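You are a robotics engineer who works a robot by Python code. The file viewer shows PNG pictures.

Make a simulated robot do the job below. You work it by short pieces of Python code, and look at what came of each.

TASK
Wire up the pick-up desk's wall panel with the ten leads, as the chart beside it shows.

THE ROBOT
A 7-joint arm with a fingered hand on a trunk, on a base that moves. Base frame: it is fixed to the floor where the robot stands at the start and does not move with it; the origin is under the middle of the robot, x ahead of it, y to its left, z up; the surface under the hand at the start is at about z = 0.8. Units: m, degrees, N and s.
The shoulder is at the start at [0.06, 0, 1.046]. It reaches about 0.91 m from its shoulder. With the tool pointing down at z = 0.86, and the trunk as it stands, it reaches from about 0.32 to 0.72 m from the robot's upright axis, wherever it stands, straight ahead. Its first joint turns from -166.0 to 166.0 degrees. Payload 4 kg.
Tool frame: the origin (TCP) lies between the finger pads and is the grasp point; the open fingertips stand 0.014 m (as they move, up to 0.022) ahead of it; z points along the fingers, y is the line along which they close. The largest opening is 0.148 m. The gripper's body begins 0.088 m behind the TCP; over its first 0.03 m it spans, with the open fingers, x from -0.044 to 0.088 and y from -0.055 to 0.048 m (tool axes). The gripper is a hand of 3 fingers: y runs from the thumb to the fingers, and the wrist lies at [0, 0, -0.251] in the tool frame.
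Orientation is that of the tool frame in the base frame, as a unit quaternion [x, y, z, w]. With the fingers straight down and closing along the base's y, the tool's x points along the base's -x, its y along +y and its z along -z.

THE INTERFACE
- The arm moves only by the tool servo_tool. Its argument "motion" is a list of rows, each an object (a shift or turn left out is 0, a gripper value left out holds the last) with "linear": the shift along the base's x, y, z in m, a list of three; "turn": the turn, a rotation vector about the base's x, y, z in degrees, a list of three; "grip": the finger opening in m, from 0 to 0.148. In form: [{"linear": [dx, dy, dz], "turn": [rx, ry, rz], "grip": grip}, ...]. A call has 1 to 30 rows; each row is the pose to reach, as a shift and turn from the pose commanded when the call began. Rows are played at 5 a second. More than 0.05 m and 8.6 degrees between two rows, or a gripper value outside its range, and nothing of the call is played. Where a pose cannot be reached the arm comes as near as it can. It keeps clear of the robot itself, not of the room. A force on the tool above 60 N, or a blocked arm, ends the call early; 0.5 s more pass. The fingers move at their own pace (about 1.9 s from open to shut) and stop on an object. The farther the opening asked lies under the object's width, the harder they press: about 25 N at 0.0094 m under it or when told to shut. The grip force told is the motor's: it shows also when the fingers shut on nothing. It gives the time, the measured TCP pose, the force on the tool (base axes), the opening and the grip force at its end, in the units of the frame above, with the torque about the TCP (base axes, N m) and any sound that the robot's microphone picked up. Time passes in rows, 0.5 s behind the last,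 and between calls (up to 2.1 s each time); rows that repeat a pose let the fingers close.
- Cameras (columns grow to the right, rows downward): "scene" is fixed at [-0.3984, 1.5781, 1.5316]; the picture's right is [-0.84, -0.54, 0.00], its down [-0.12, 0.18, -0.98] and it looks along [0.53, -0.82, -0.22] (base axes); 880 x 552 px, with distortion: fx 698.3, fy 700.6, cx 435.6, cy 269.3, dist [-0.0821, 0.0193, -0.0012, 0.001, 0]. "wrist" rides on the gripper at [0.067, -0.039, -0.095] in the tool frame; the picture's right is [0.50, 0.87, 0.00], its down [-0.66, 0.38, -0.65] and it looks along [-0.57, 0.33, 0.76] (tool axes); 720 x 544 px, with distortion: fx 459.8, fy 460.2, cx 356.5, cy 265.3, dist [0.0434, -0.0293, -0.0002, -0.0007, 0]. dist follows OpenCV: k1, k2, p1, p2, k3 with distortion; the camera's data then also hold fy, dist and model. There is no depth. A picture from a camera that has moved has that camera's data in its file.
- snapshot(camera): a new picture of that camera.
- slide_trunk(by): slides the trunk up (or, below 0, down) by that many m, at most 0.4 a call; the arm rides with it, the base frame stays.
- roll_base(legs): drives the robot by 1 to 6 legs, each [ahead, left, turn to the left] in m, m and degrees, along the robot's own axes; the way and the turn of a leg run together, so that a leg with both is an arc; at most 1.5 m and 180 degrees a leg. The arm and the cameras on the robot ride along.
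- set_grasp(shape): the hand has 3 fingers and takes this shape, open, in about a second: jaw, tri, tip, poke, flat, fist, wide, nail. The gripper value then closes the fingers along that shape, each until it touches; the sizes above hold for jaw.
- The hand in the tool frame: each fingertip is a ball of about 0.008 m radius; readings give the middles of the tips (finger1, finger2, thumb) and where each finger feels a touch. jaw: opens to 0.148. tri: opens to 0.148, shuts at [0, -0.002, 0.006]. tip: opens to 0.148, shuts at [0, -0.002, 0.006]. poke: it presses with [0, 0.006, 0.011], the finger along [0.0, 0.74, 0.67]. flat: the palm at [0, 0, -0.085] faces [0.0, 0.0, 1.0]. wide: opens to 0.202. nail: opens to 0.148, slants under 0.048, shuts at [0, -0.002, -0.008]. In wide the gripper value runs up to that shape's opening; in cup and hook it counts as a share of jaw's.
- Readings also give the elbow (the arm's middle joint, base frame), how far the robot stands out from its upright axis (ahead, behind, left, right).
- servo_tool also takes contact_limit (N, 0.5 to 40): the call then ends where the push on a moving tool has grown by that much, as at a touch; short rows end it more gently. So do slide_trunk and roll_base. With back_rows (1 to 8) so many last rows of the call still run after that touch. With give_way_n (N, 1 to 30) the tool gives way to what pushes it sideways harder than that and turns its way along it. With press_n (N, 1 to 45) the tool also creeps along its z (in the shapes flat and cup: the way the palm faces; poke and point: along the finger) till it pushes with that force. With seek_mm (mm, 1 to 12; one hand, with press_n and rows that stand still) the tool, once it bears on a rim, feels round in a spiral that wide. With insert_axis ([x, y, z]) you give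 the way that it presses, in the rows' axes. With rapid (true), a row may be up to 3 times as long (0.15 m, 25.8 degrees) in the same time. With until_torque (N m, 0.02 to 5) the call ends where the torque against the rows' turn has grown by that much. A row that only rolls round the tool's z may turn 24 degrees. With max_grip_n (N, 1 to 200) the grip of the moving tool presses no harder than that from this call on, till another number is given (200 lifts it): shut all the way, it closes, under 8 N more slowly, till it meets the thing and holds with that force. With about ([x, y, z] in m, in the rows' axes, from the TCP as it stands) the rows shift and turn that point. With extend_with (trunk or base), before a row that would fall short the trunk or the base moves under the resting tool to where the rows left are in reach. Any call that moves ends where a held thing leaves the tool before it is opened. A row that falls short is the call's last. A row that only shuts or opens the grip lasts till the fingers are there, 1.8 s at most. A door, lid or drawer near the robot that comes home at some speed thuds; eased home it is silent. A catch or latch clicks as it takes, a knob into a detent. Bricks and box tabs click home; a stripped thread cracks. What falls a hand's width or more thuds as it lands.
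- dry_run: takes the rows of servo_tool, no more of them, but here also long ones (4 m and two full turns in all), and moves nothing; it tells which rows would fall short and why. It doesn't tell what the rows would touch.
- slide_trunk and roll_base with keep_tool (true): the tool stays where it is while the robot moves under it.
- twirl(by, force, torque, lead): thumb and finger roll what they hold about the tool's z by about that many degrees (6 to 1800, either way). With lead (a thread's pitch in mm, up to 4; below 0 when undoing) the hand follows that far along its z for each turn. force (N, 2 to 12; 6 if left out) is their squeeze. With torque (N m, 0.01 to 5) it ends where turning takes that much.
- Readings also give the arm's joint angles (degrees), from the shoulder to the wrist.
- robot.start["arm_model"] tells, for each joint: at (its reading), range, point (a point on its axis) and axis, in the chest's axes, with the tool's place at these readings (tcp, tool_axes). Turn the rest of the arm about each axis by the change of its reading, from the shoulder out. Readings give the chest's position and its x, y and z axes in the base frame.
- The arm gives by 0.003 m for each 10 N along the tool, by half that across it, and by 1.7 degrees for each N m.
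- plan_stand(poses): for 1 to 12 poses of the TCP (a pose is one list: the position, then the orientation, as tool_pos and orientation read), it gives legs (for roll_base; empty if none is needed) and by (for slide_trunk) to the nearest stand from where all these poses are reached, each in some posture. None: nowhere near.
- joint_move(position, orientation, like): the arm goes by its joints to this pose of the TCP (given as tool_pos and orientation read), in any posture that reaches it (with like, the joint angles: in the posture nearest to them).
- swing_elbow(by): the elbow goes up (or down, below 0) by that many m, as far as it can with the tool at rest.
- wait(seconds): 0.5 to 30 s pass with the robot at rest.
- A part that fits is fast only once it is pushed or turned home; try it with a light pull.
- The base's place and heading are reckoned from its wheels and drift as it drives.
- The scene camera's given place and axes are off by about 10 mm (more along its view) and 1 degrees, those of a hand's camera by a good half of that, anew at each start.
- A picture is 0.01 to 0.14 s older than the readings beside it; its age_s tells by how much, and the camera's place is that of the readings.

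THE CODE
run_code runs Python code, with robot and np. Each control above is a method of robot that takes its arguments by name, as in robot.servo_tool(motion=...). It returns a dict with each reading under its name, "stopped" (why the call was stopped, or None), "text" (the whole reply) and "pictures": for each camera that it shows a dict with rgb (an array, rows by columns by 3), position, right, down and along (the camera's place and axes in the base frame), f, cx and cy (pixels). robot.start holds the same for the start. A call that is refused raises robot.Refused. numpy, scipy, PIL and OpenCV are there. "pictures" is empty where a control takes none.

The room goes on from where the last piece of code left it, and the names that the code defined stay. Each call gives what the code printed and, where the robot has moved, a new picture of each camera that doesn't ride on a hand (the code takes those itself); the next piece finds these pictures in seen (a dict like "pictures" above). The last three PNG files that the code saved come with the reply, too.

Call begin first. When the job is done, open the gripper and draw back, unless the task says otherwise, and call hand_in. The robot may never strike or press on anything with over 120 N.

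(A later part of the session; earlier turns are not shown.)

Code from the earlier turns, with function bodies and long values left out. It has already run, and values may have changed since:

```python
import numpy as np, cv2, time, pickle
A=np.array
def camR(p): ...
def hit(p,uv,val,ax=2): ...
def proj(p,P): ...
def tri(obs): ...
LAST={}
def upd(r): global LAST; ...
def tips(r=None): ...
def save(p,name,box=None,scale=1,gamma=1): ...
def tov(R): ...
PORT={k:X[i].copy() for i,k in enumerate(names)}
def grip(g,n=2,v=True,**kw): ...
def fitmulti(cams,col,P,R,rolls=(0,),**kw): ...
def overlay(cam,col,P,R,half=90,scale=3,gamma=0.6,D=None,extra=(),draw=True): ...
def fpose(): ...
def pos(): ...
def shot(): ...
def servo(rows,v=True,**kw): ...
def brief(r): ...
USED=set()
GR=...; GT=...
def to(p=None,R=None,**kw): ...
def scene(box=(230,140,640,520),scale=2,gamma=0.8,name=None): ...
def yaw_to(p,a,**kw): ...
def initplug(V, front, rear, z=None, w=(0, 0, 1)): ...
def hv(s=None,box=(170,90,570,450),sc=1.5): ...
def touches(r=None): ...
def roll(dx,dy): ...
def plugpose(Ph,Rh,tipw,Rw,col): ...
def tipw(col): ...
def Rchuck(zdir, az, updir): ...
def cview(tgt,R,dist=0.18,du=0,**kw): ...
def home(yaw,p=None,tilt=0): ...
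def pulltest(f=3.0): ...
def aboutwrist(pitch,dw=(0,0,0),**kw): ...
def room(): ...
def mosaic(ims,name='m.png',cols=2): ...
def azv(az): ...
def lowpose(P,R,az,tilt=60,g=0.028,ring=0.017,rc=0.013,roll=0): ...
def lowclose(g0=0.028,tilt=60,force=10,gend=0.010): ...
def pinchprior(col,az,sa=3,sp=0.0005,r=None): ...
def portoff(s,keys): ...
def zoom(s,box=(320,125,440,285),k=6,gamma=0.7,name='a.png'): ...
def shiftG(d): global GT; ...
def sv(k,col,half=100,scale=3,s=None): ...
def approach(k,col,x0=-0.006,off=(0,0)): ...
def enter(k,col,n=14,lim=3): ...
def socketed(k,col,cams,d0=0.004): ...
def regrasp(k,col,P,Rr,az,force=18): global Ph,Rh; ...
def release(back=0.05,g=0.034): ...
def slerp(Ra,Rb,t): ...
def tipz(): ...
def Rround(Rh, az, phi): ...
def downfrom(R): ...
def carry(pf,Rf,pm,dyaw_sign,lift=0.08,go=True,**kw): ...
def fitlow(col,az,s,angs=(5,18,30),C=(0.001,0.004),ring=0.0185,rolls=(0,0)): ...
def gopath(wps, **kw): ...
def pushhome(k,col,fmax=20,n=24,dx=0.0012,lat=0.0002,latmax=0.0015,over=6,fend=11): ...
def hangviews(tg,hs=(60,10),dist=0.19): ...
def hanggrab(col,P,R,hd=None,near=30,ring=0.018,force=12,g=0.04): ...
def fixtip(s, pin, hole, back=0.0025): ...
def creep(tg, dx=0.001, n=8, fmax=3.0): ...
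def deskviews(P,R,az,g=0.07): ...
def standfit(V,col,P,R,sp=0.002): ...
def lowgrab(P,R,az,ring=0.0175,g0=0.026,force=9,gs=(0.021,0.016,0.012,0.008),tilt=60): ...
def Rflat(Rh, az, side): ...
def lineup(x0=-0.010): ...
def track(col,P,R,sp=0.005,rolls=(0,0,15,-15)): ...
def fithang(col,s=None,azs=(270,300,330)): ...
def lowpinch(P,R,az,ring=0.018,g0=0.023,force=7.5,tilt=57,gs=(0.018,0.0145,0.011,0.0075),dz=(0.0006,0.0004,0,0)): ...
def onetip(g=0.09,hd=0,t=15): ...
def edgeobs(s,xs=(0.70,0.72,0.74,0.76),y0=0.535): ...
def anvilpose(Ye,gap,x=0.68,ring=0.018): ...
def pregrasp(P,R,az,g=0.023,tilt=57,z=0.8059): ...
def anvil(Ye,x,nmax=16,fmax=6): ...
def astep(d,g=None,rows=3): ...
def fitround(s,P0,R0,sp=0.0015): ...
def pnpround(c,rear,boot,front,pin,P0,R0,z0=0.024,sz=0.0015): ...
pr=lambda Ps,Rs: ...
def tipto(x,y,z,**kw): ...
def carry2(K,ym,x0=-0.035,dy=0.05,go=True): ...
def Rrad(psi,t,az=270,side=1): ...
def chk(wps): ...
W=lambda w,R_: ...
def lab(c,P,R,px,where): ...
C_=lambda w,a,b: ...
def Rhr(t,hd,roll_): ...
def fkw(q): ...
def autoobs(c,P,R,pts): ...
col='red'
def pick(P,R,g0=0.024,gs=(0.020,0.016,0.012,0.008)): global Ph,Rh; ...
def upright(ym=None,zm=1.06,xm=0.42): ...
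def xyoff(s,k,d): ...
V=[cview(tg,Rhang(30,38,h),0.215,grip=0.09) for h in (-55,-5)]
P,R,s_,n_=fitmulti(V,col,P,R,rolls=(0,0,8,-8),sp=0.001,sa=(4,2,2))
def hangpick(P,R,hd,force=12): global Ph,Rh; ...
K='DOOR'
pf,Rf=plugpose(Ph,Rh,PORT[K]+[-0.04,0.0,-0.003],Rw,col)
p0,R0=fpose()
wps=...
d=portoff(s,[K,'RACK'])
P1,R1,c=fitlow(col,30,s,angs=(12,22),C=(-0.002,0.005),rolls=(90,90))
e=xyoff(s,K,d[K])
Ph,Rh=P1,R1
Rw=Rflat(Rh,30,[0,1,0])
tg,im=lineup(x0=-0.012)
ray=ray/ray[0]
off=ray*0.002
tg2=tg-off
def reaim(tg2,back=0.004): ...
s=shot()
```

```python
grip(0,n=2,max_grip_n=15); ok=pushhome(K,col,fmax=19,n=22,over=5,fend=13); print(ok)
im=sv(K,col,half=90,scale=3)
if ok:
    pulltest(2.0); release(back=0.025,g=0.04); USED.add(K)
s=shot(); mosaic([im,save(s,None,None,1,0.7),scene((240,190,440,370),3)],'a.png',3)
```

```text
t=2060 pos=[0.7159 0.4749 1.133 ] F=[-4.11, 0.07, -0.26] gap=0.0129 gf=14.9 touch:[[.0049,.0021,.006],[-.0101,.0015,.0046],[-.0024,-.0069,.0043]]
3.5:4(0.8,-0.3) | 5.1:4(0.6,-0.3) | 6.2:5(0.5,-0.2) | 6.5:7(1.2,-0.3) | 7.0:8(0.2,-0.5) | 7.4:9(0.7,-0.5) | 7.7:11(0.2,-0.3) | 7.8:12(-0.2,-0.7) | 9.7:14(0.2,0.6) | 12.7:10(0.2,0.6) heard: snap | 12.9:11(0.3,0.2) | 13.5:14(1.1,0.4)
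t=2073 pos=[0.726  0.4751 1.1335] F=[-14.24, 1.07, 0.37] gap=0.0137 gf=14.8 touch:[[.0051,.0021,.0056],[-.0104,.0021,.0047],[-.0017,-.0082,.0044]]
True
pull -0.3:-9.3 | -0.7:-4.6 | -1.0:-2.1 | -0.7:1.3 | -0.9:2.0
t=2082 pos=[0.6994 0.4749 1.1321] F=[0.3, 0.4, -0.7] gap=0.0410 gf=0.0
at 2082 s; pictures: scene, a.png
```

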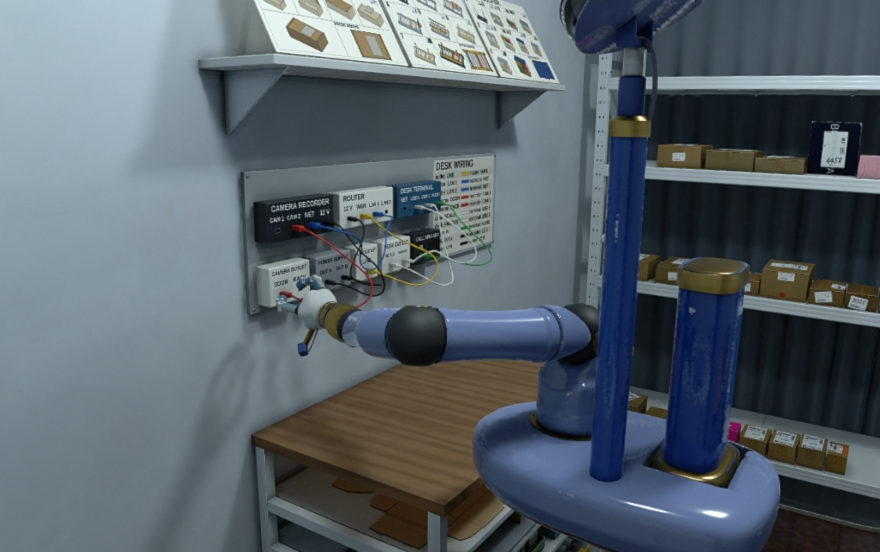

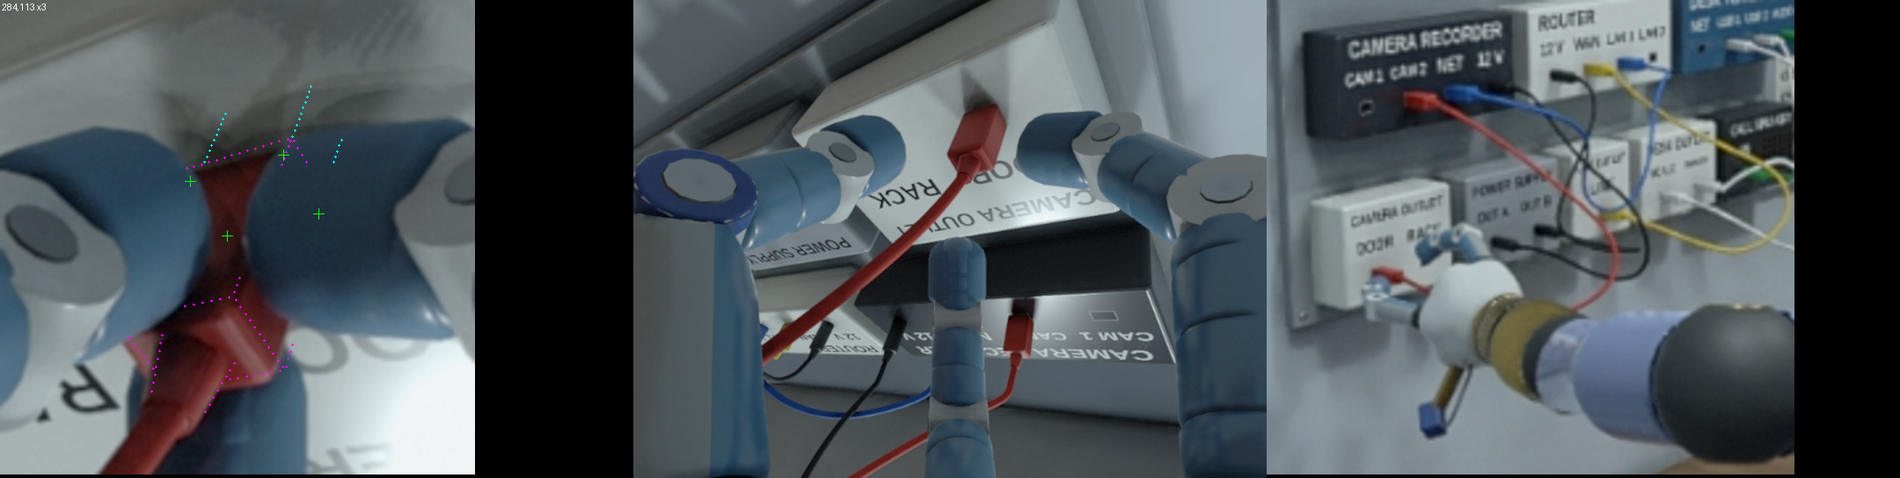

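```python
to(pos()+[-0.04,0.04,-0.008],step=0.007,contact_limit=2.5,check=None,v=True)
to(pos()+[-0.03,0.05,-0.01],step=0.012,contact_limit=2.5,check=None,v=True)
s=shot(); im1=save(s,None,None,1,0.7)
r=upd(robot.roll_base(legs=[[-0.06,0.0,0]],contact_limit=3)); print(brief(r), r['stopped'])
r=aboutwrist(70,dw=(0.03,-0.05,0.14),v=True,check=None)
home(0,p=[0.36,0.45,1.08])
mosaic([im1,scene((240,170,500,350),3)],'a.png')
```

```text
t=2085 pos=[0.6598 0.5156 1.1259] F=[-0.2, -0.3, 0.2] gap=0.0410 gf=0.0
t=2088 pos=[0.6299 0.5645 1.1149] F=[-0.2, 0.1, -0.7] gap=0.0410 gf=0.1
t=2090 pos=[0.5694 0.5666 1.1147] F=[-0.1, -0.4, -1.1] gap=0.0410 gf=0.1 None
t=2093 pos=[0.4518 0.5154 1.0284] F=[-0.4, -0.2, -0.7] gap=0.0410 gf=0.1
t=2095 pos=[0.3602 0.4492 1.0805] F=[-0.5, -0.2, 1.0] gap=0.0410 gf=0.1 [-9.7, 7.1, -6.0, 117.0, 1.2, 56.0, -88.9]
at 2095 s; pictures: scene, a.png
```

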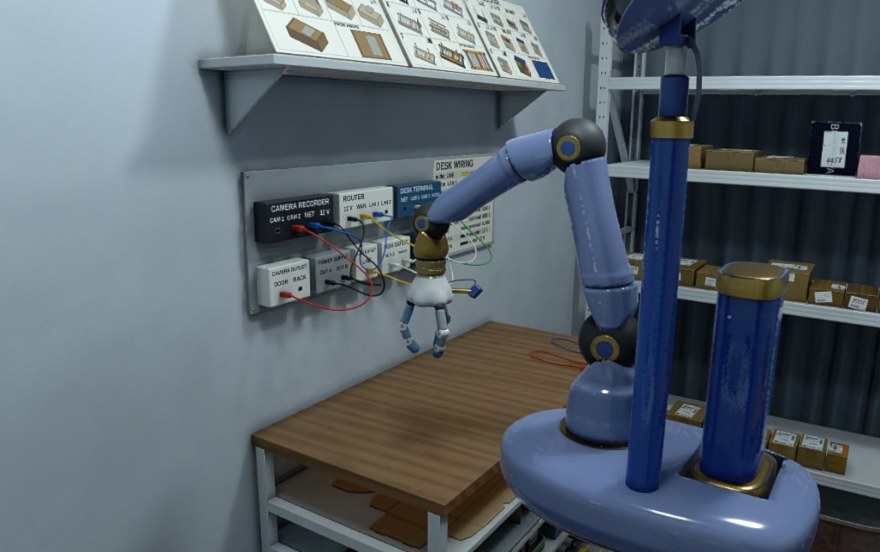

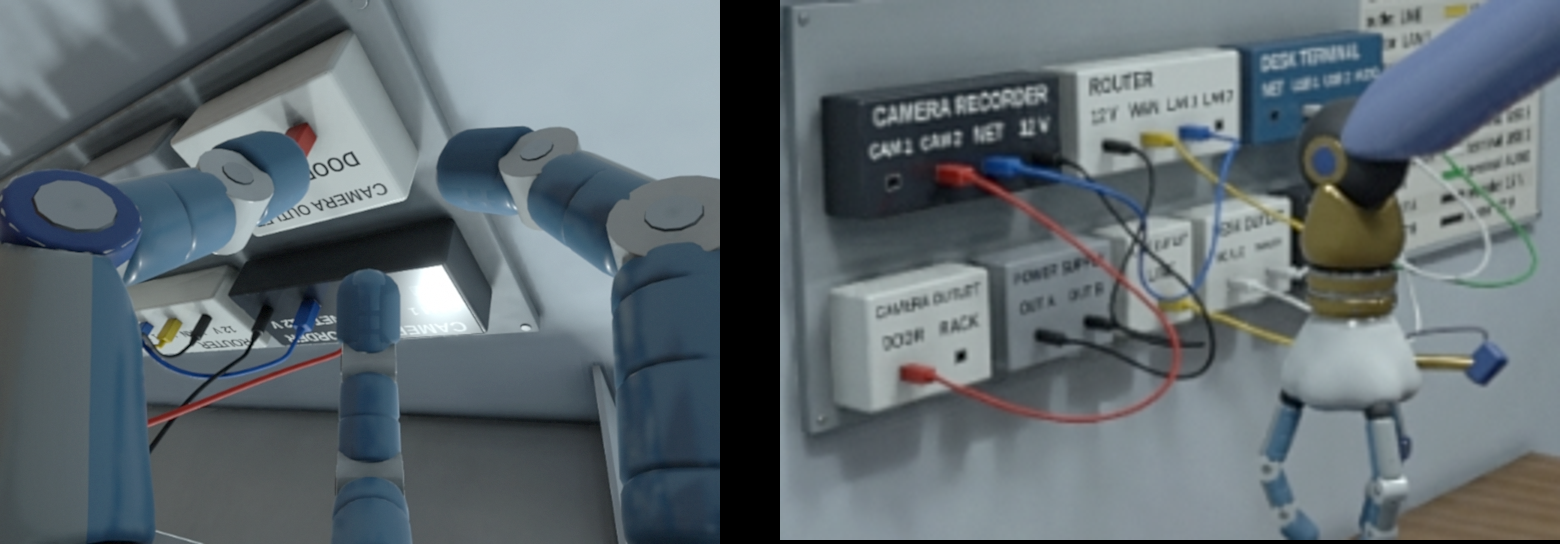

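```python
roll(0.0,-0.79); c=GR@A(LAST['chest position'])+GT; roll(-0.008-c[0],0)
yaw_to([0.42,-0.28,0.98],-90,grip=0.12)
Rv=Rchuck([-0.35,0,-1],270,[-1,0,0])
s1=cview([0.34,-0.37,0.807],Rv,0.29,grip=0.14); print(pos(),LAST['joint angles'])
save(s1,'a.png',None,2,0.8)
```

```text
t=2100 pos=[ 0.3267 -0.3428  1.0801] F=[0.0, -0.2, -0.8] gap=0.0410 gf=0.1 base [-0.098 -0.346  1.152]
t=2102 pos=[ 0.4174 -0.3499  1.0795] F=[-0.1, 0.4, 0.1] gap=0.0410 gf=0.1 base [-0.009 -0.352  1.151]
[ 0.3262 -0.2675  0.9392] [-24.7, 25.7, -8.9, 125.3, 10.9, 48.6, 3.7]
at 2106 s; pictures: scene, a.png
```

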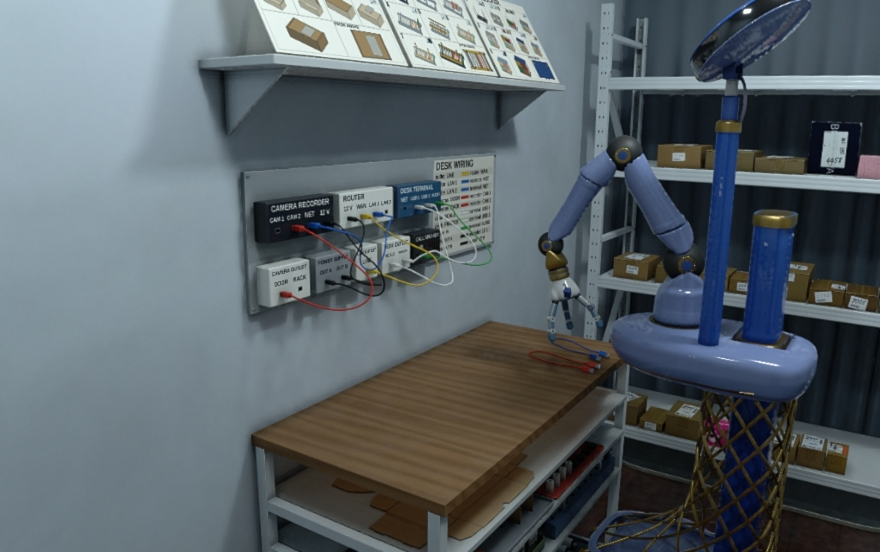

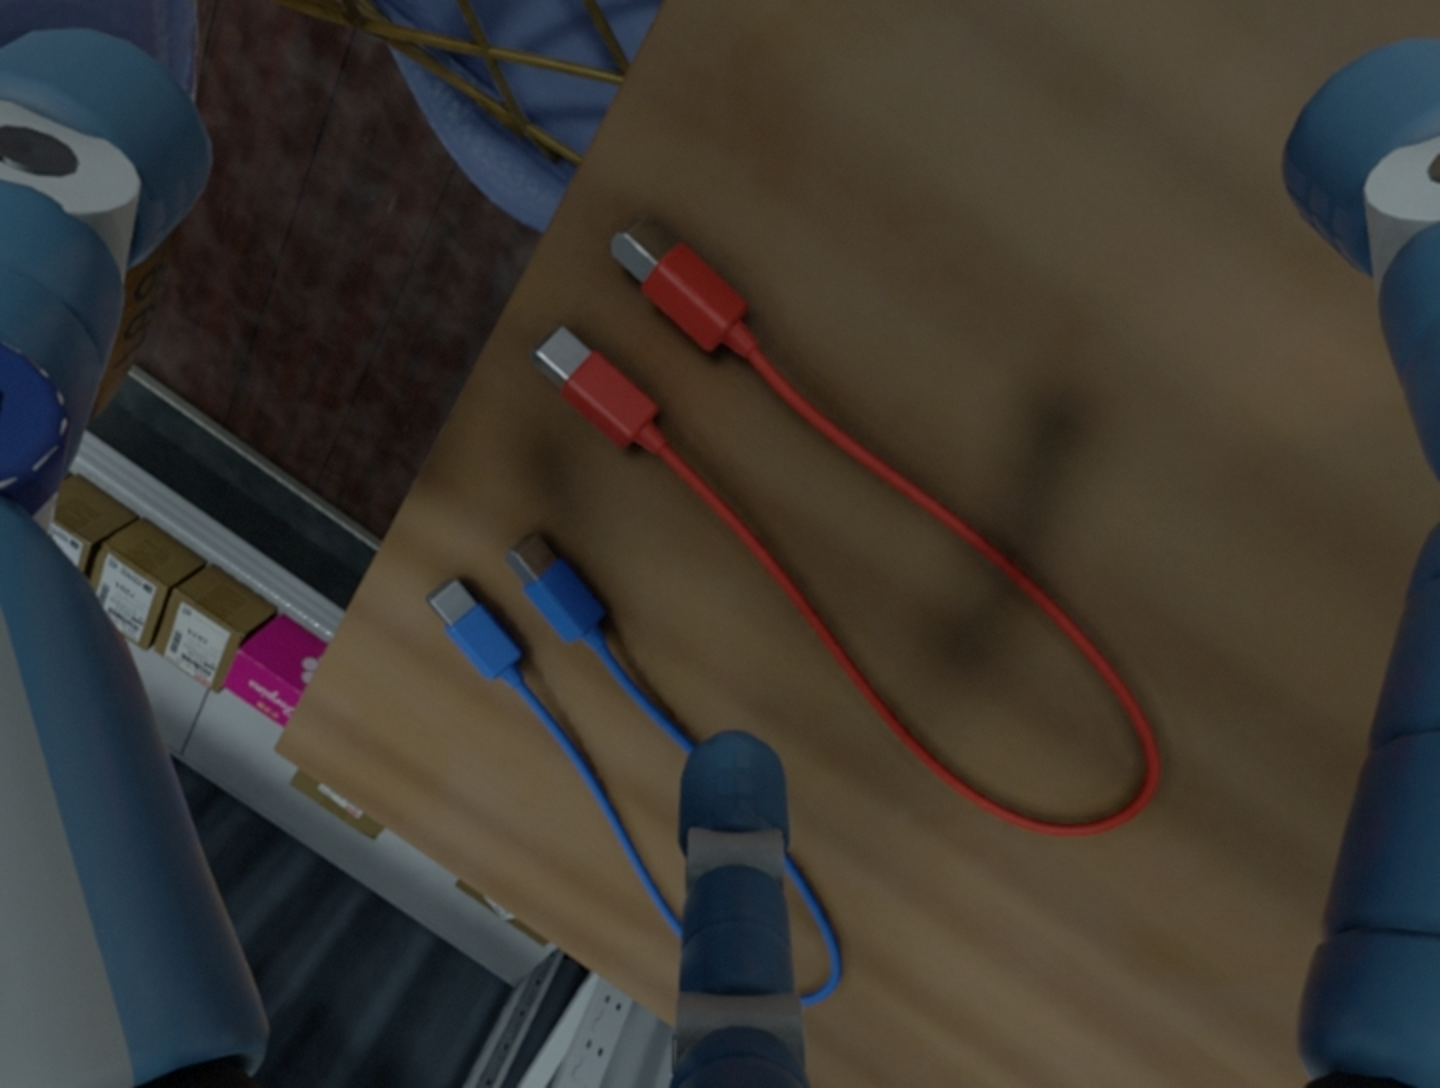

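```python
print(LAST['robot x, y, heading'],tov(GR),GT)
P,R=initplug([s1],[(331,134)],[(364,162)],z=0.8077); print(P,R[:,0])
V=deskviews(P,R,270,g=0.08)
P,R,s_,n_=fitmulti(V,col,P,R,rolls=(0,0,15,-15,30,-30),sp=0.002,sa=(6,3,3)); print(P,R[:,0].round(2),R[:,1].round(2),s_/n_)
mosaic([overlay(v,col,P,R,half=80,scale=4) for v in V],'a.png')
```

```text
[-0.0115, -0.3564, -4.7] [0.   0.   1.18] [-0.0051  0.0062 -0.0002]
Traceback (most recent call last):
  File "code303", line 2, in <module>
    P,R=initplug([s1],[(331,134)],[(364,162)],z=0.8077); print(P,R[:,0])
        ~~~~~~~~^^^^^^^^^^^^^^^^^^^^^^^^^^^^^^^^^^^^^^^
  File "code40", line 6, in initplug
    Pf,Pb=loc(front),loc(rear); return Pf,frame(Pf-Pb,w)
          ~~~^^^^^^^
  File "code40", line 5, in loc
    return tri(o)[0] if len(o)>1 else hit(o[0][0],o[0][1],z)
                                      ~~~^^^^^^^^^^^^^^^^^^^
TypeError: 'numpy.ndarray' object is not callable
at 2106 s; pictures: none, as the robot has not moved
```

```python
import dis,types
dis.dis(hit); 
def names(co):
    out=set(i.argval for i in dis.get_instructions(co) if i.opname=='LOAD_GLOBAL')
    for k in co.co_consts:
        if isinstance(k,types.CodeType): out|=names(k)
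    return out
use={}
for nm,f in list(globals().items()):
    if isinstance(f,types.FunctionType) and f.__globals__ is globals():
        for g in names(f.__code__):
            if g in globals() and not callable(globals()[g]) and not isinstance(globals()[g],types.ModuleType): use.setdefault(g,[]).append(nm)
for g,v in use.items(): print(g,type(globals()[g]).__name__,v[:8])
dis.dis(proj)
```

```text
'curyaw', 'ik', 'home']
GR ndarray ['roll', 'recal', 'jm', 'fpose', 'toodo', 'register', 'curyaw', 'ik']
TC dict ['mkcam']
PORT dict ['unpack', 'f', 'portobs', 'register', 'sv', 'step', 'probe', 'socketed']
npn int ['unpack']
nv int ['resid']
MEAS list ['resid']
F0 list ['resid']
EX ndarray ['recal', 'toolcam', 'cview']
WL ndarray ['score_batch']
WE ndarray ['score_batch']
KIND dict ['fitplug', 'overlay', 'fitdims', 'wipe_plan', 'tableplug', 'corner', 'touchprior', 'plugpose']
DIM dict ['fitplug', 'overlay', 'fitdims', 'wipe_plan', 'tableplug', 'corner', 'touchprior', 'plugpose']
K str ['f', 'fixtip', 'lineup']
RD ndarray ['Y']
USED set ['portobs']
AZ ndarray ['gaptips']
YC float ['wipe_plan']
ZB float ['wipe_plan']
Rh ndarray ['tipw', 'sv', 'probe', 'approach', 'lineup', 'anvilpose', 'anvil', 'carry2']
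Ph ndarray ['tipw', 'sv', 'probe', 'approach', 'lineup', 'anvilpose', 'anvil', 'carry2']
Rw ndarray ['probe', 'approach', 'lineup', 'carry2']
LIM ndarray ['ik']
sc0 dict ['calscene']
col str ['lineup', 'pregrasp', 'anvil', 'fitround', 'pnpround', 'carry2', 'lab', 'C_']
az int ['anvilpose']
pa ndarray ['astep']
n ndarray ['astep']
t1 ndarray ['tipto']
Rt ndarray ['tipto']
 21           RESUME                   0

 22           LOAD_GLOBAL              0 (np)
              LOAD_ATTR                2 (asarray)
              PUSH_NULL
              LOAD_FAST                1 (P)
              LOAD_GLOBAL              4 (float)
              CALL                     2
              LOAD_ATTR                7 (reshape + NULL|self)
              LOAD_CONST               1 (-1)
              LOAD_CONST               2 (3)
              CALL                     2
              LOAD_FAST                0 (p)
              LOAD_CONST               3 ('position')
              BINARY_SUBSCR
              BINARY_OP               10 (-)
              LOAD_GLOBAL              9 (camR + NULL)
              LOAD_FAST                0 (p)
              CALL                     1
              BINARY_OP                4 (@)
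              STORE_FAST               2 (Q)

 23           LOAD_FAST                2 (Q)
              LOAD_CONST               0 (None)
              LOAD_CONST               0 (None)
              BUILD_SLICE              2
              LOAD_CONST               4 (0)
              BUILD_TUPLE              2
              BINARY_SUBSCR
              LOAD_FAST                2 (Q)
              LOAD_CONST               0 (None)
              LOAD_CONST               0 (None)
              BUILD_SLICE              2
              LOAD_CONST               5 (2)
              BUILD_TUPLE              2
              BINARY_SUBSCR
              BINARY_OP               11 (/)
              STORE_FAST_LOAD_FAST    50 (x, Q)
              LOAD_CONST               0 (None)
              LOAD_CONST               0 (None)
              BUILD_SLICE              2
              LOAD_CONST               6 (1)
              BUILD_TUPLE              2
              BINARY_SUBSCR
              LOAD_FAST                2 (Q)
              LOAD_CONST               0 (None)
              LOAD_CONST               0 (None)
              BUILD_SLICE              2
              LOAD_CONST               5 (2)
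              BUILD_TUPLE              2
              BINARY_SUBSCR
              BINARY_OP               11 (/)
              STORE_FAST_LOAD_FAST    64 (y, p)
              LOAD_CONST               7 ('dist')
              BINARY_SUBSCR
              UNPACK_SEQUENCE          5
              STORE_FAST_STORE_FAST   86 (k1, k2)
              STORE_FAST_STORE_FAST  120 (p1, p2)
              STORE_FAST               9 (k3)

 24           LOAD_FAST_LOAD_FAST     51 (x, x)
              BINARY_OP                5 (*)
              LOAD_FAST_LOAD_FAST     68 (y, y)
              BINARY_OP                5 (*)
              BINARY_OP                0 (+)
              STORE_FAST              10 (r2)
              LOAD_CONST               6 (1)
              LOAD_FAST_LOAD_FAST     90 (k1, r2)
              BINARY_OP                5 (*)
              BINARY_OP                0 (+)
              LOAD_FAST_LOAD_FAST    106 (k2, r2)
              BINARY_OP                5 (*)
              LOAD_FAST               10 (r2)
              BINARY_OP                5 (*)
              BINARY_OP                0 (+)
              LOAD_FAST_LOAD_FAST    154 (k3, r2)
              LOAD_CONST               2 (3)
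              BINARY_OP                8 (**)
              BINARY_OP                5 (*)
              BINARY_OP                0 (+)
              STORE_FAST              11 (f)

 25           LOAD_FAST_LOAD_FAST     59 (x, f)
              BINARY_OP                5 (*)
              LOAD_CONST               5 (2)
              LOAD_FAST                7 (p1)
              BINARY_OP                5 (*)
              LOAD_FAST                3 (x)
              BINARY_OP                5 (*)
              LOAD_FAST                4 (y)
              BINARY_OP                5 (*)
              BINARY_OP                0 (+)
              LOAD_FAST_LOAD_FAST    138 (p2, r2)
              LOAD_CONST               5 (2)
              LOAD_FAST                3 (x)
              BINARY_OP                5 (*)
              LOAD_FAST                3 (x)
              BINARY_OP                5 (*)
              BINARY_OP                0 (+)
              BINARY_OP                5 (*)
              BINARY_OP                0 (+)
              STORE_FAST_LOAD_FAST   196 (xd, y)
              LOAD_FAST               11 (f)
              BINARY_OP                5 (*)
              LOAD_FAST_LOAD_FAST    122 (p1, r2)
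              LOAD_CONST               5 (2)
              LOAD_FAST                4 (y)
              BINARY_OP                5 (*)
              LOAD_FAST                4 (y)
              BINARY_OP                5 (*)
              BINARY_OP                0 (+)
              BINARY_OP                5 (*)
              BINARY_OP                0 (+)
              LOAD_CONST               5 (2)
              LOAD_FAST                8 (p2)
              BINARY_OP                5 (*)
              LOAD_FAST                3 (x)
              BINARY_OP                5 (*)
              LOAD_FAST                4 (y)
              BINARY_OP                5 (*)
              BINARY_OP                0 (+)
              STORE_FAST              13 (yd)

 26           LOAD_GLOBAL              0 (np)
              LOAD_ATTR               10 (c_)
              LOAD_FAST                0 (p)
              LOAD_CONST               8 ('f')
              BINARY_SUBSCR
              LOAD_FAST               12 (xd)
              BINARY_OP                5 (*)
              LOAD_FAST                0 (p)
              LOAD_CONST               9 ('cx')
              BINARY_SUBSCR
              BINARY_OP                0 (+)
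              LOAD_FAST                0 (p)
              LOAD_CONST              10 ('fy')
              BINARY_SUBSCR
              LOAD_FAST               13 (yd)
              BINARY_OP                5 (*)
              LOAD_FAST                0 (p)
              LOAD_CONST              11 ('cy')
              BINARY_SUBSCR
              BINARY_OP                0 (+)
              BUILD_TUPLE              2
              BINARY_SUBSCR
              STORE_FAST              14 (uv)

 27           LOAD_GLOBAL              0 (np)
              LOAD_ATTR               12 (ndim)
              PUSH_NULL
              LOAD_FAST                1 (P)
              CALL                     1
              LOAD_CONST               6 (1)
              COMPARE_OP              88 (bool(==))
              POP_JUMP_IF_FALSE        5 (to L1)
              LOAD_FAST               14 (uv)
              LOAD_CONST               4 (0)
              BINARY_SUBSCR
              RETURN_VALUE
      L1:     LOAD_FAST               14 (uv)
              RETURN_VALUE
at 2106 s; pictures: none, as the robot has not moved
```

```python
print([(i.opname[:9],i.argval) for i in dis.get_instructions(hit)])
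print([(i.opname[:9],i.argval) for i in dis.get_instructions(tri)][:45])
print({g:(type(globals()[g]).__name__,v[:3]) for g,v in use.items()})
```

```text
[('RESUME', 0), ('LOAD_GLOB', 'ray'), ('LOAD_FAST', ('p', 'uv')), ('CALL', 2), ('STORE_FAS', 'd'), ('LOAD_GLOB', 'A'), ('LOAD_FAST', 'p'), ('LOAD_CONS', 'position'), ('BINARY_SU', None), ('CALL', 1), ('STORE_FAS', 'o'), ('LOAD_FAST', ('o', 'd')), ('LOAD_FAST', ('val', 'o')), ('LOAD_FAST', 'ax'), ('BINARY_SU', None), ('BINARY_OP', 10), ('LOAD_FAST', 'd'), ('LOAD_CONS', None), ('LOAD_CONS', None), ('BUILD_SLI', 2), ('LOAD_FAST', 'ax'), ('BUILD_TUP', 2), ('BINARY_SU', None), ('BINARY_OP', 11), ('LOAD_CONS', None), ('LOAD_CONS', None), ('BUILD_SLI', 2), ('LOAD_CONS', None), ('BUILD_TUP', 2), ('BINARY_SU', None), ('BINARY_OP', 5), ('BINARY_OP', 0), ('STORE_FAS', 'P'), ('LOAD_GLOB', 'np'), ('LOAD_ATTR', 'ndim'), ('PUSH_NULL', None), ('LOAD_FAST', 'uv'), ('CALL', 1), ('LOAD_CONS', 1), ('COMPARE_O', '=='), ('POP_JUMP_', 172), ('LOAD_FAST', 'P'), ('LOAD_CONS', 0), ('BINARY_SU', None), ('RETURN_VA', None), ('LOAD_FAST', 'P'), ('RETURN_VA', None)]
[('RESUME', 0), ('LOAD_GLOB', 'np'), ('LOAD_ATTR', 'zeros'), ('PUSH_NULL', None), ('LOAD_CONS', (3, 3)), ('CALL', 1), ('STORE_FAS', 'M'), ('LOAD_GLOB', 'np'), ('LOAD_ATTR', 'zeros'), ('PUSH_NULL', None), ('LOAD_CONS', 3), ('CALL', 1), ('STORE_FAS', 'b'), ('LOAD_FAST', 'obs'), ('GET_ITER', None), ('FOR_ITER', 252), ('UNPACK_SE', 2), ('STORE_FAS', ('p', 'uv')), ('LOAD_GLOB', 'ray'), ('LOAD_FAST', ('p', 'uv')), ('CALL', 2), ('LOAD_CONS', 0), ('BINARY_SU', None), ('STORE_FAS', 'd'), ('LOAD_GLOB', 'np'), ('LOAD_ATTR', 'eye'), ('PUSH_NULL', None), ('LOAD_CONS', 3), ('CALL', 1), ('LOAD_GLOB', 'np'), ('LOAD_ATTR', 'outer'), ('PUSH_NULL', None), ('LOAD_FAST', ('d', 'd')), ('CALL', 2), ('BINARY_OP',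 10), ('STORE_FAS', ('N', 'M')), ('LOAD_FAST', 'N'), ('BINARY_OP', 13), ('STORE_FAS', ('M', 'b')), ('LOAD_FAST', ('N', 'p')), ('LOAD_CONS', 'position'), ('BINARY_SU', None), ('BINARY_OP', 4), ('BINARY_OP', 13), ('STORE_FAS', 'b')]
{'ray': ('ndarray', ['hit', 'tri', 'hitplane']), 'LAST': ('dict', ['tips', 'shot', 'fkpose']), 'robot': ('Robot', ['snap', 'servo', 'dry']), 'CAM_T': ('ndarray', ['campose', 'views', 'srcs']), 'CAM_R': ('ndarray', ['campose', 'views', 'srcs']), 'am': ('dict', ['fk']), 'FACE': ('float', ['room', 'wipe_plan']), 'TZ': ('float', ['room', 'lowpose', 'standfit']), 'CAL': ('list', ['tryview']), 'GT': ('ndarray', ['roll', 'recal', 'jm']), 'GR': ('ndarray', ['roll', 'recal', 'jm']), 'TC': ('dict', ['mkcam']), 'PORT': ('dict', ['unpack', 'f', 'portobs']), 'npn': ('int', ['unpack']), 'nv': ('int', ['resid']), 'MEAS': ('list', ['resid']), 'F0': ('list', ['resid']), 'EX': ('ndarray', ['recal', 'toolcam', 'cview']), 'WL': ('ndarray', ['score_batch']), 'WE': ('ndarray', ['score_batch']), 'KIND': ('dict', ['fitplug', 'overlay', 'fitdims']), 'DIM': ('dict', ['fitplug', 'overlay', 'fitdims']), 'K': ('str', ['f', 'fixtip', 'lineup']), 'RD': ('ndarray', ['Y']), 'USED': ('set', ['portobs']), 'AZ': ('ndarray', ['gaptips']), 'YC': ('float', ['wipe_plan']), 'ZB': ('float', ['wipe_plan']), 'Rh': ('ndarray', ['tipw', 'sv', 'probe']), 'Ph': ('ndarray', ['tipw', 'sv', 'probe']), 'Rw': ('ndarray', ['probe', 'approach', 'lineup']), 'LIM': ('ndarray', ['ik']), 'sc0': ('dict', ['calscene']), 'col': ('str', ['lineup', 'pregrasp', 'anvil']), 'az': ('int', ['anvilpose']), 'pa': ('ndarray', ['astep']), 'n': ('ndarray', ['astep']), 't1': ('ndarray', ['tipto']), 'Rt': ('ndarray', ['tipto'])}
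at 2106 s; pictures: none, as the robot has not moved
```

```python
def ray(p,uv):
    uv=np.asarray(uv,float).reshape(-1,1,2); Km=A([[p['f'],0,p['cx']],[0,p['fy'],p['cy']],[0,0,1.]])
    x=cv2.undistortPoints(uv,Km,np.asarray(p['dist'],float)).reshape(-1,2); d=np.c_[x,np.ones(len(x))]@camR(p).T
    return d/np.linalg.norm(d,axis=1,keepdims=True)
print(proj(s1,hit(s1,(100,80),0.8)),proj(s1,hit(s1,(331,134),0.8)))
P,R=initplug([s1],[(331,134)],[(364,162)],z=0.8077); print(P,R[:,0])
r=upd(robot.roll_base(legs=[[0,0,3.5]])); print(brief(r),r['robot x, y, heading'])
V=deskviews(P,R,270,g=0.08)
P,R,s_,n_=fitmulti(V,col,P,R,rolls=(0,0,15,-15,30,-30),sp=0.003,sa=(6,3,3)); print(P,R[:,0].round(2),R[:,1].round(2),s_/n_)
mosaic([overlay(v,col,P,R,half=80,scale=4) for v in V],'a.png')
```

```text
[100.  80.] [331. 134.]
[ 0.2836 -0.3072  0.8077] [-0.997   0.0775  0.    ]
t=2106 pos=[ 0.3199 -0.2466  0.9396] F=[-0.4, -0.4, 0.0] gap=0.1397 gf=0.0 [-0.0056, -0.3559, -1.1]
[ 0.2827 -0.3064  0.8083] [-0.99  0.14  0.02] [-0.03 -0.33  0.94] 0.5056626359853212
at 2110 s; pictures: scene, a.png
```

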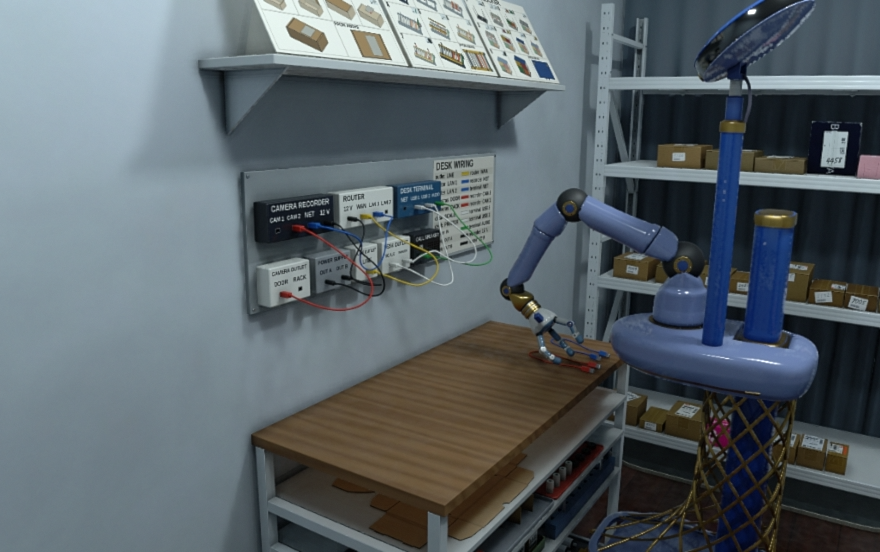

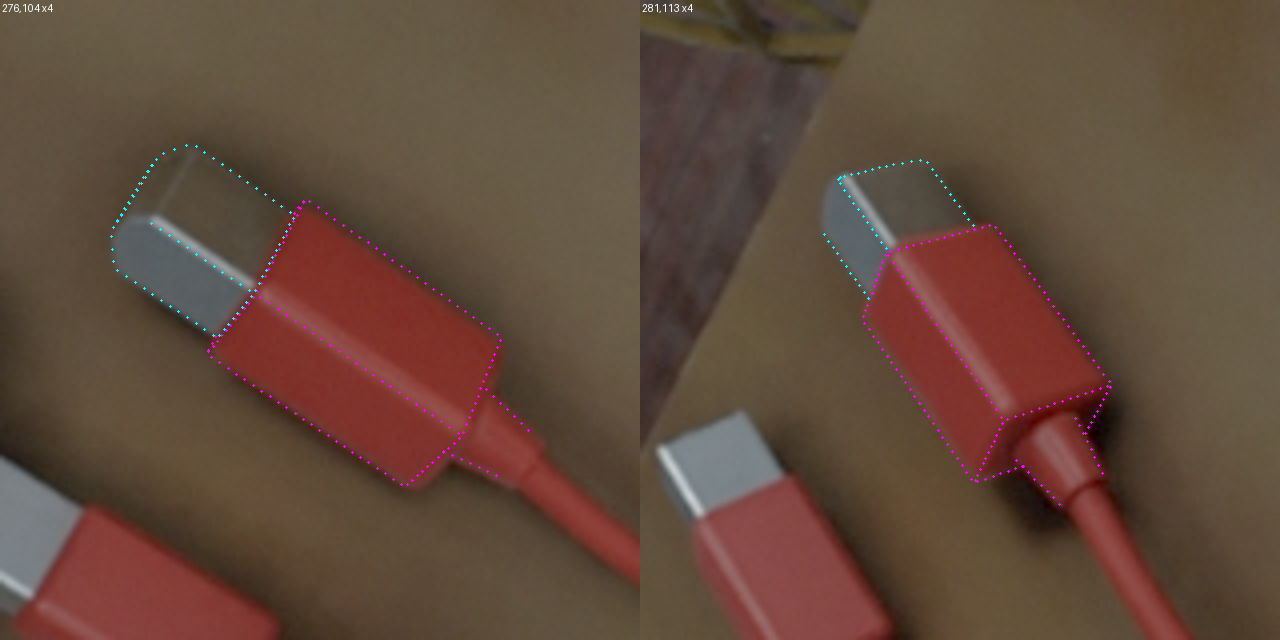

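```python
def pick(P,R,g0=0.026):
    global Ph,Rh
    po,pc,Rg=lowpose(P,R,270,g=g0,ring=0.0155,tilt=58)
    to(po+[0,0,0.018],Rg,step=0.015,astep=5,hold=3,grip=g0); print(LAST['joint angles'])
    lowgrab(P,R,270,ring=0.0155,g0=g0,gs=(0.021,0.016,0.012,0.008),tilt=58,force=8)
    def look():
        global Ph,Rh
        s=shot(); Ph,Rh,c=fitlow(col,270,s,angs=(24,32),C=(-0.003,0.005),rolls=(90,90)); T=touches()
        if T[0] is None or T[1] is None: return None,None,hv(s)
        m=(T[0]+T[1])/2; a,b=(Ph-m)@Rh[:,0],(m-Ph)@Rh[:,1]*-np.sign(Rh[1,1]); print('pinch from front %.4f above centre %.4f'%(a,b)); return a,b,overlay(c,col,Ph,Rh,half=100,scale=4)
    a,b,im=look(); ims=[im]
    if a is not None and 0.014<a<0.018 and abs(b)<0.0035:
        for dz in (0.004,0.008,0.012): servo([{'linear':[dz*0.5,0,dz]}]*3)
        ims.append(look()[2])
    mosaic(ims,'a.png')
pick(P,R)
```

```text
[-6.9, 64.5, -6.9, 96.9, 13.6, 77.4, -2.0]
t=2116 pos=[ 0.2992 -0.3094  0.8198] F=[0.5, -1.0, 2.3] gap=0.0255 gf=0.0 STOPPED: stopped in row 8: the force on the tool changed by as much as was asked touch:[-,[-.0209,.0165,.0112],-]
tips [0.8075 0.8083 0.8342] off [ 0.  -0.7 -1.1]
0.021 [0.8092 0.8104 0.8316] gf 0.1 [True, True, False] None
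0.016 [0.8118 0.8116 0.8249] gf 5.7 [True, True, True] None
0.012 [0.8107 0.8105 0.823 ] gf 7.7 [True, True, True] None
t=2119 pos=[ 0.2988 -0.3082  0.8171] F=[0.09, -0.14, -0.25] gap=0.0168 gf=8.0 touch:[[.0058,.0057,.0039],[-.0065,.0041,.0041],[.0017,-.0043,.0066]]
[[0.0115, 0.0049, 0.0038], [-0.0119, 0.0047, 0.0044], [0.0002, -0.0093, 0.0033]]
in hand [ 0.0005 -0.0027  0.0182] [ 0.034 -0.564  0.825] [ 0.008 -0.826 -0.564] [0.41, 0.41]
pinch from front 0.0160 above centre 0.0017
t=2120 pos=[ 0.3002 -0.3084  0.8202] F=[-0.09, 0.11, -0.05] gap=0.0168 gf=7.8 touch:[[.0063,.0068,.0041],[-.0057,.0045,.0039],[.0005,-.0043,.0069]]
t=2121 pos=[ 0.3043 -0.3095  0.8283] F=[-0.37, 0.09, 0.17] gap=0.0168 gf=8.0 touch:[[.0055,.0058,.0044],[-.0062,.0055,.0044],[.0013,-.004,.0071]]
t=2122 pos=[ 0.3113 -0.3087  0.8404] F=[0.35, 0.28, 0.23] gap=0.0170 gf=8.0 touch:[[.0056,.0063,.004],[-.0058,.0045,.004],[.0011,-.0039,.0061]]
in hand [ 0.0005 -0.0027  0.0179] [ 0.03  -0.578  0.815] [ 0.008 -0.815 -0.579] [0.44, 0.44]
pinch from front 0.0160 above centre 0.0015
at 2122 s; pictures: scene, a.png
```

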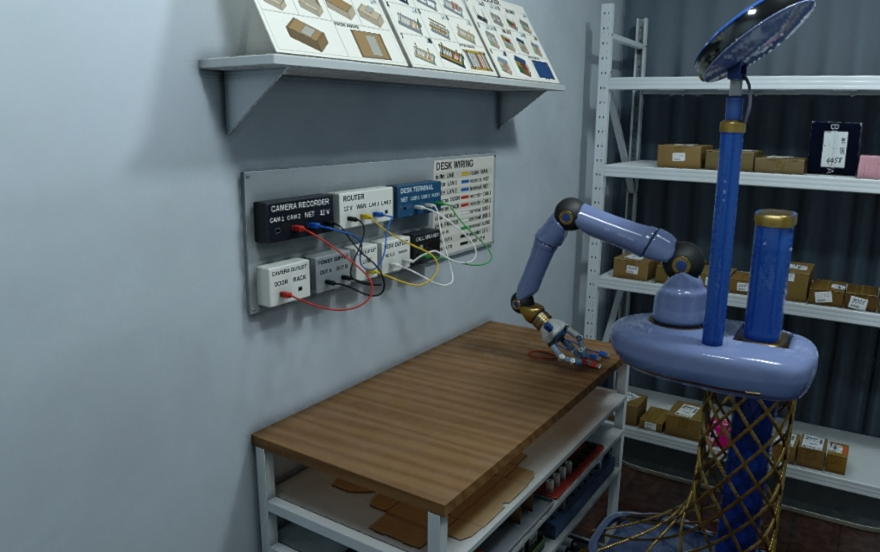

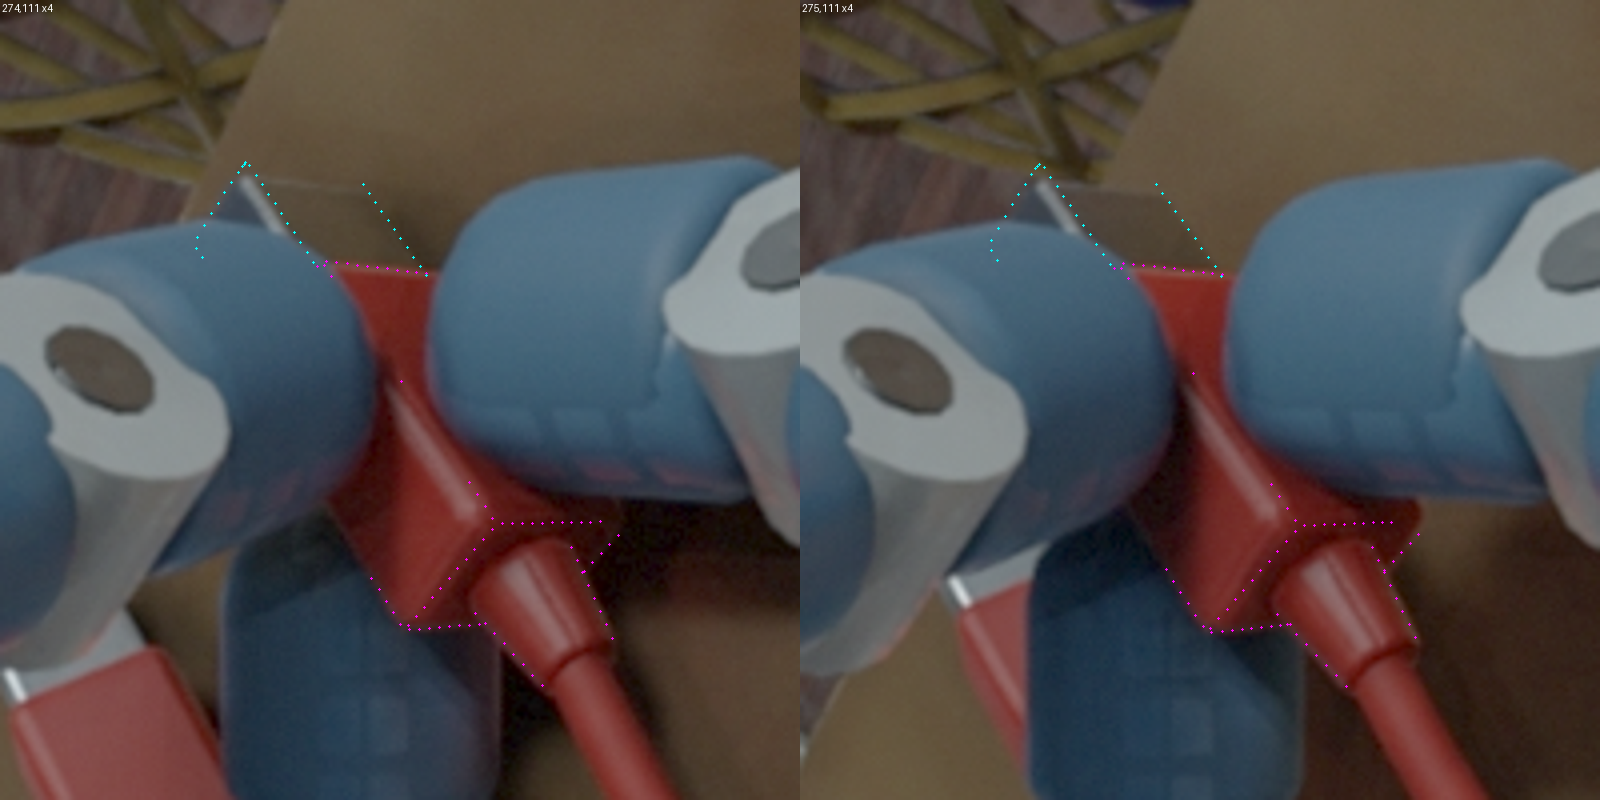

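```python
upright(ym=-0.21); T=touches()
if all(t is not None for t in T[:2]):
    roll(0.0,0.68); c=GR@A(LAST['chest position'])+GT
    r=upd(robot.roll_base(legs=[[-c[0],0.47-c[1],0]],keep_tool=True)); print(brief(r),r['robot x, y, heading'],r['joint angles'])
s=shot(); hv(s).save('a.png')
```

```text
yaw -77
t=2128 pos=[ 0.4199 -0.209   1.0604] F=[0.5, 0.0, -0.2] gap=0.0184 gf=8.3 touch:[[.0062,.006,.0039],[-.0062,.0053,.0029],-]
t=2133 pos=[0.4194 0.4689 1.0611] F=[0.4, 0.9, -0.9] gap=0.0169 gf=7.5 touch:[[.0062,.0067,.003],[-.0056,.0053,.0041],[-.0002,-.0036,.0081]] base [-0.01   0.33   1.152]
t=2136 pos=[0.4174 0.4659 1.0601] F=[0.3, -0.2, -0.2] gap=0.0174 gf=7.7 touch:[[.0058,.0057,.0039],[-.0057,.0048,.0033],[-.0002,-.0039,.0058]] [0.011, 0.4582, -1.4] [-33.9, 9.2, -36.6, 120.5, 7.1, 52.2, 78.2]
at 2136 s; pictures: scene, a.png
```

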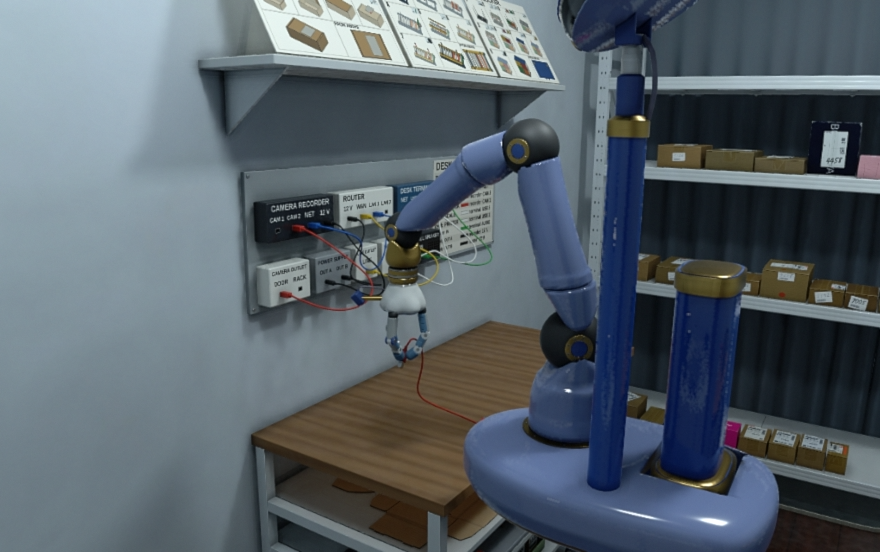

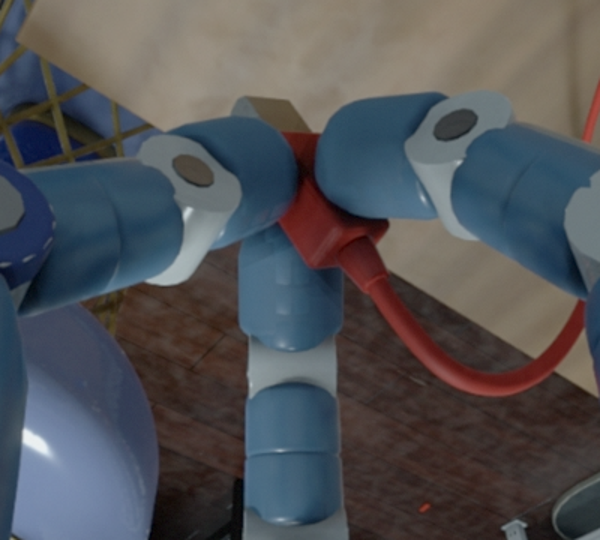

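```python
K='CAM1'
Rw=Rflat(Rh,270,[0,1,0]); pf,Rf=plugpose(Ph,Rh,PORT[K]+[-0.04,0,0],Rw,col)
wps=[W([0.41,0.50,1.41],Rrad(5,30)),W([0.385,0.51,1.39],Rrad(4,62)),W([0.39,0.53,1.31],Rrad(0,88)),(pf+[-0.012,0.03,0],Rf),(pf,Rf)]
chk(wps)
gopath(wps,step=0.018,astep=5,hold=3,v=True); print(LAST['joint angles'])
s=shot(); d=portoff(s,[K,'RACK']); P1,R1,c=fitlow(col,270,s,angs=(24,32),C=(-0.004,0.005),rolls=(90,90)); print(P1-0.0175*R1[:,0],tips().round(4).tolist())
mosaic([overlay(c,col,P1,R1,half=90,scale=4),zoom(s,(310,130,440,290),4.5,name=None),sv(K,col,half=220,scale=1.6,s=s)],'a.png',3)
```

```text
[-42.   0. -37. 110.  -0.  39.  91.] 0.0 tcp [0.535 0.511 1.193] wrist [0.41 0.5  1.41]
[-45.  -4. -36. 117. -57.   6. 148.] 0.03 tcp [0.606 0.525 1.272] wrist [0.385 0.51  1.39 ]
[-45.   6. -36. 125.  15. -37.  81.] 0.01 tcp [0.641 0.53  1.301] wrist [0.39 0.53 1.31]
[-54.  27. -35. 104.  80. -54.  42.] 0.0 tcp [0.665 0.514 1.28 ] wrist [0.461 0.659 1.285]
[-49.  26. -35. 104.  77. -51.  44.] 0.0 tcp [0.677 0.484 1.28 ] wrist [0.473 0.629 1.285]
t=2146 pos=[0.678  0.4827 1.2795] F=[0.17, -0.17, -0.23] gap=0.0173 gf=8.3 touch:[[.0057,.0048,.0032],[-.0054,.0052,.0044],[-.0001,-.0026,.0058]]
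[16.2, 30.5, 49.1, 104.3, 58.0, -79.9, 31.5]
port offsets {}
in hand [ 0.0014 -0.0022  0.0189] [ 0.096 -0.55   0.83 ] [ 0.04  -0.831 -0.555] [0.47, 0.47]
[-0.0003  0.0074  0.0044] [[0.0108, 0.0052, 0.0047], [-0.0124, 0.0039, 0.0035], [0.0004, -0.0086, 0.0021]]
at 2146 s; pictures: scene, a.png
```

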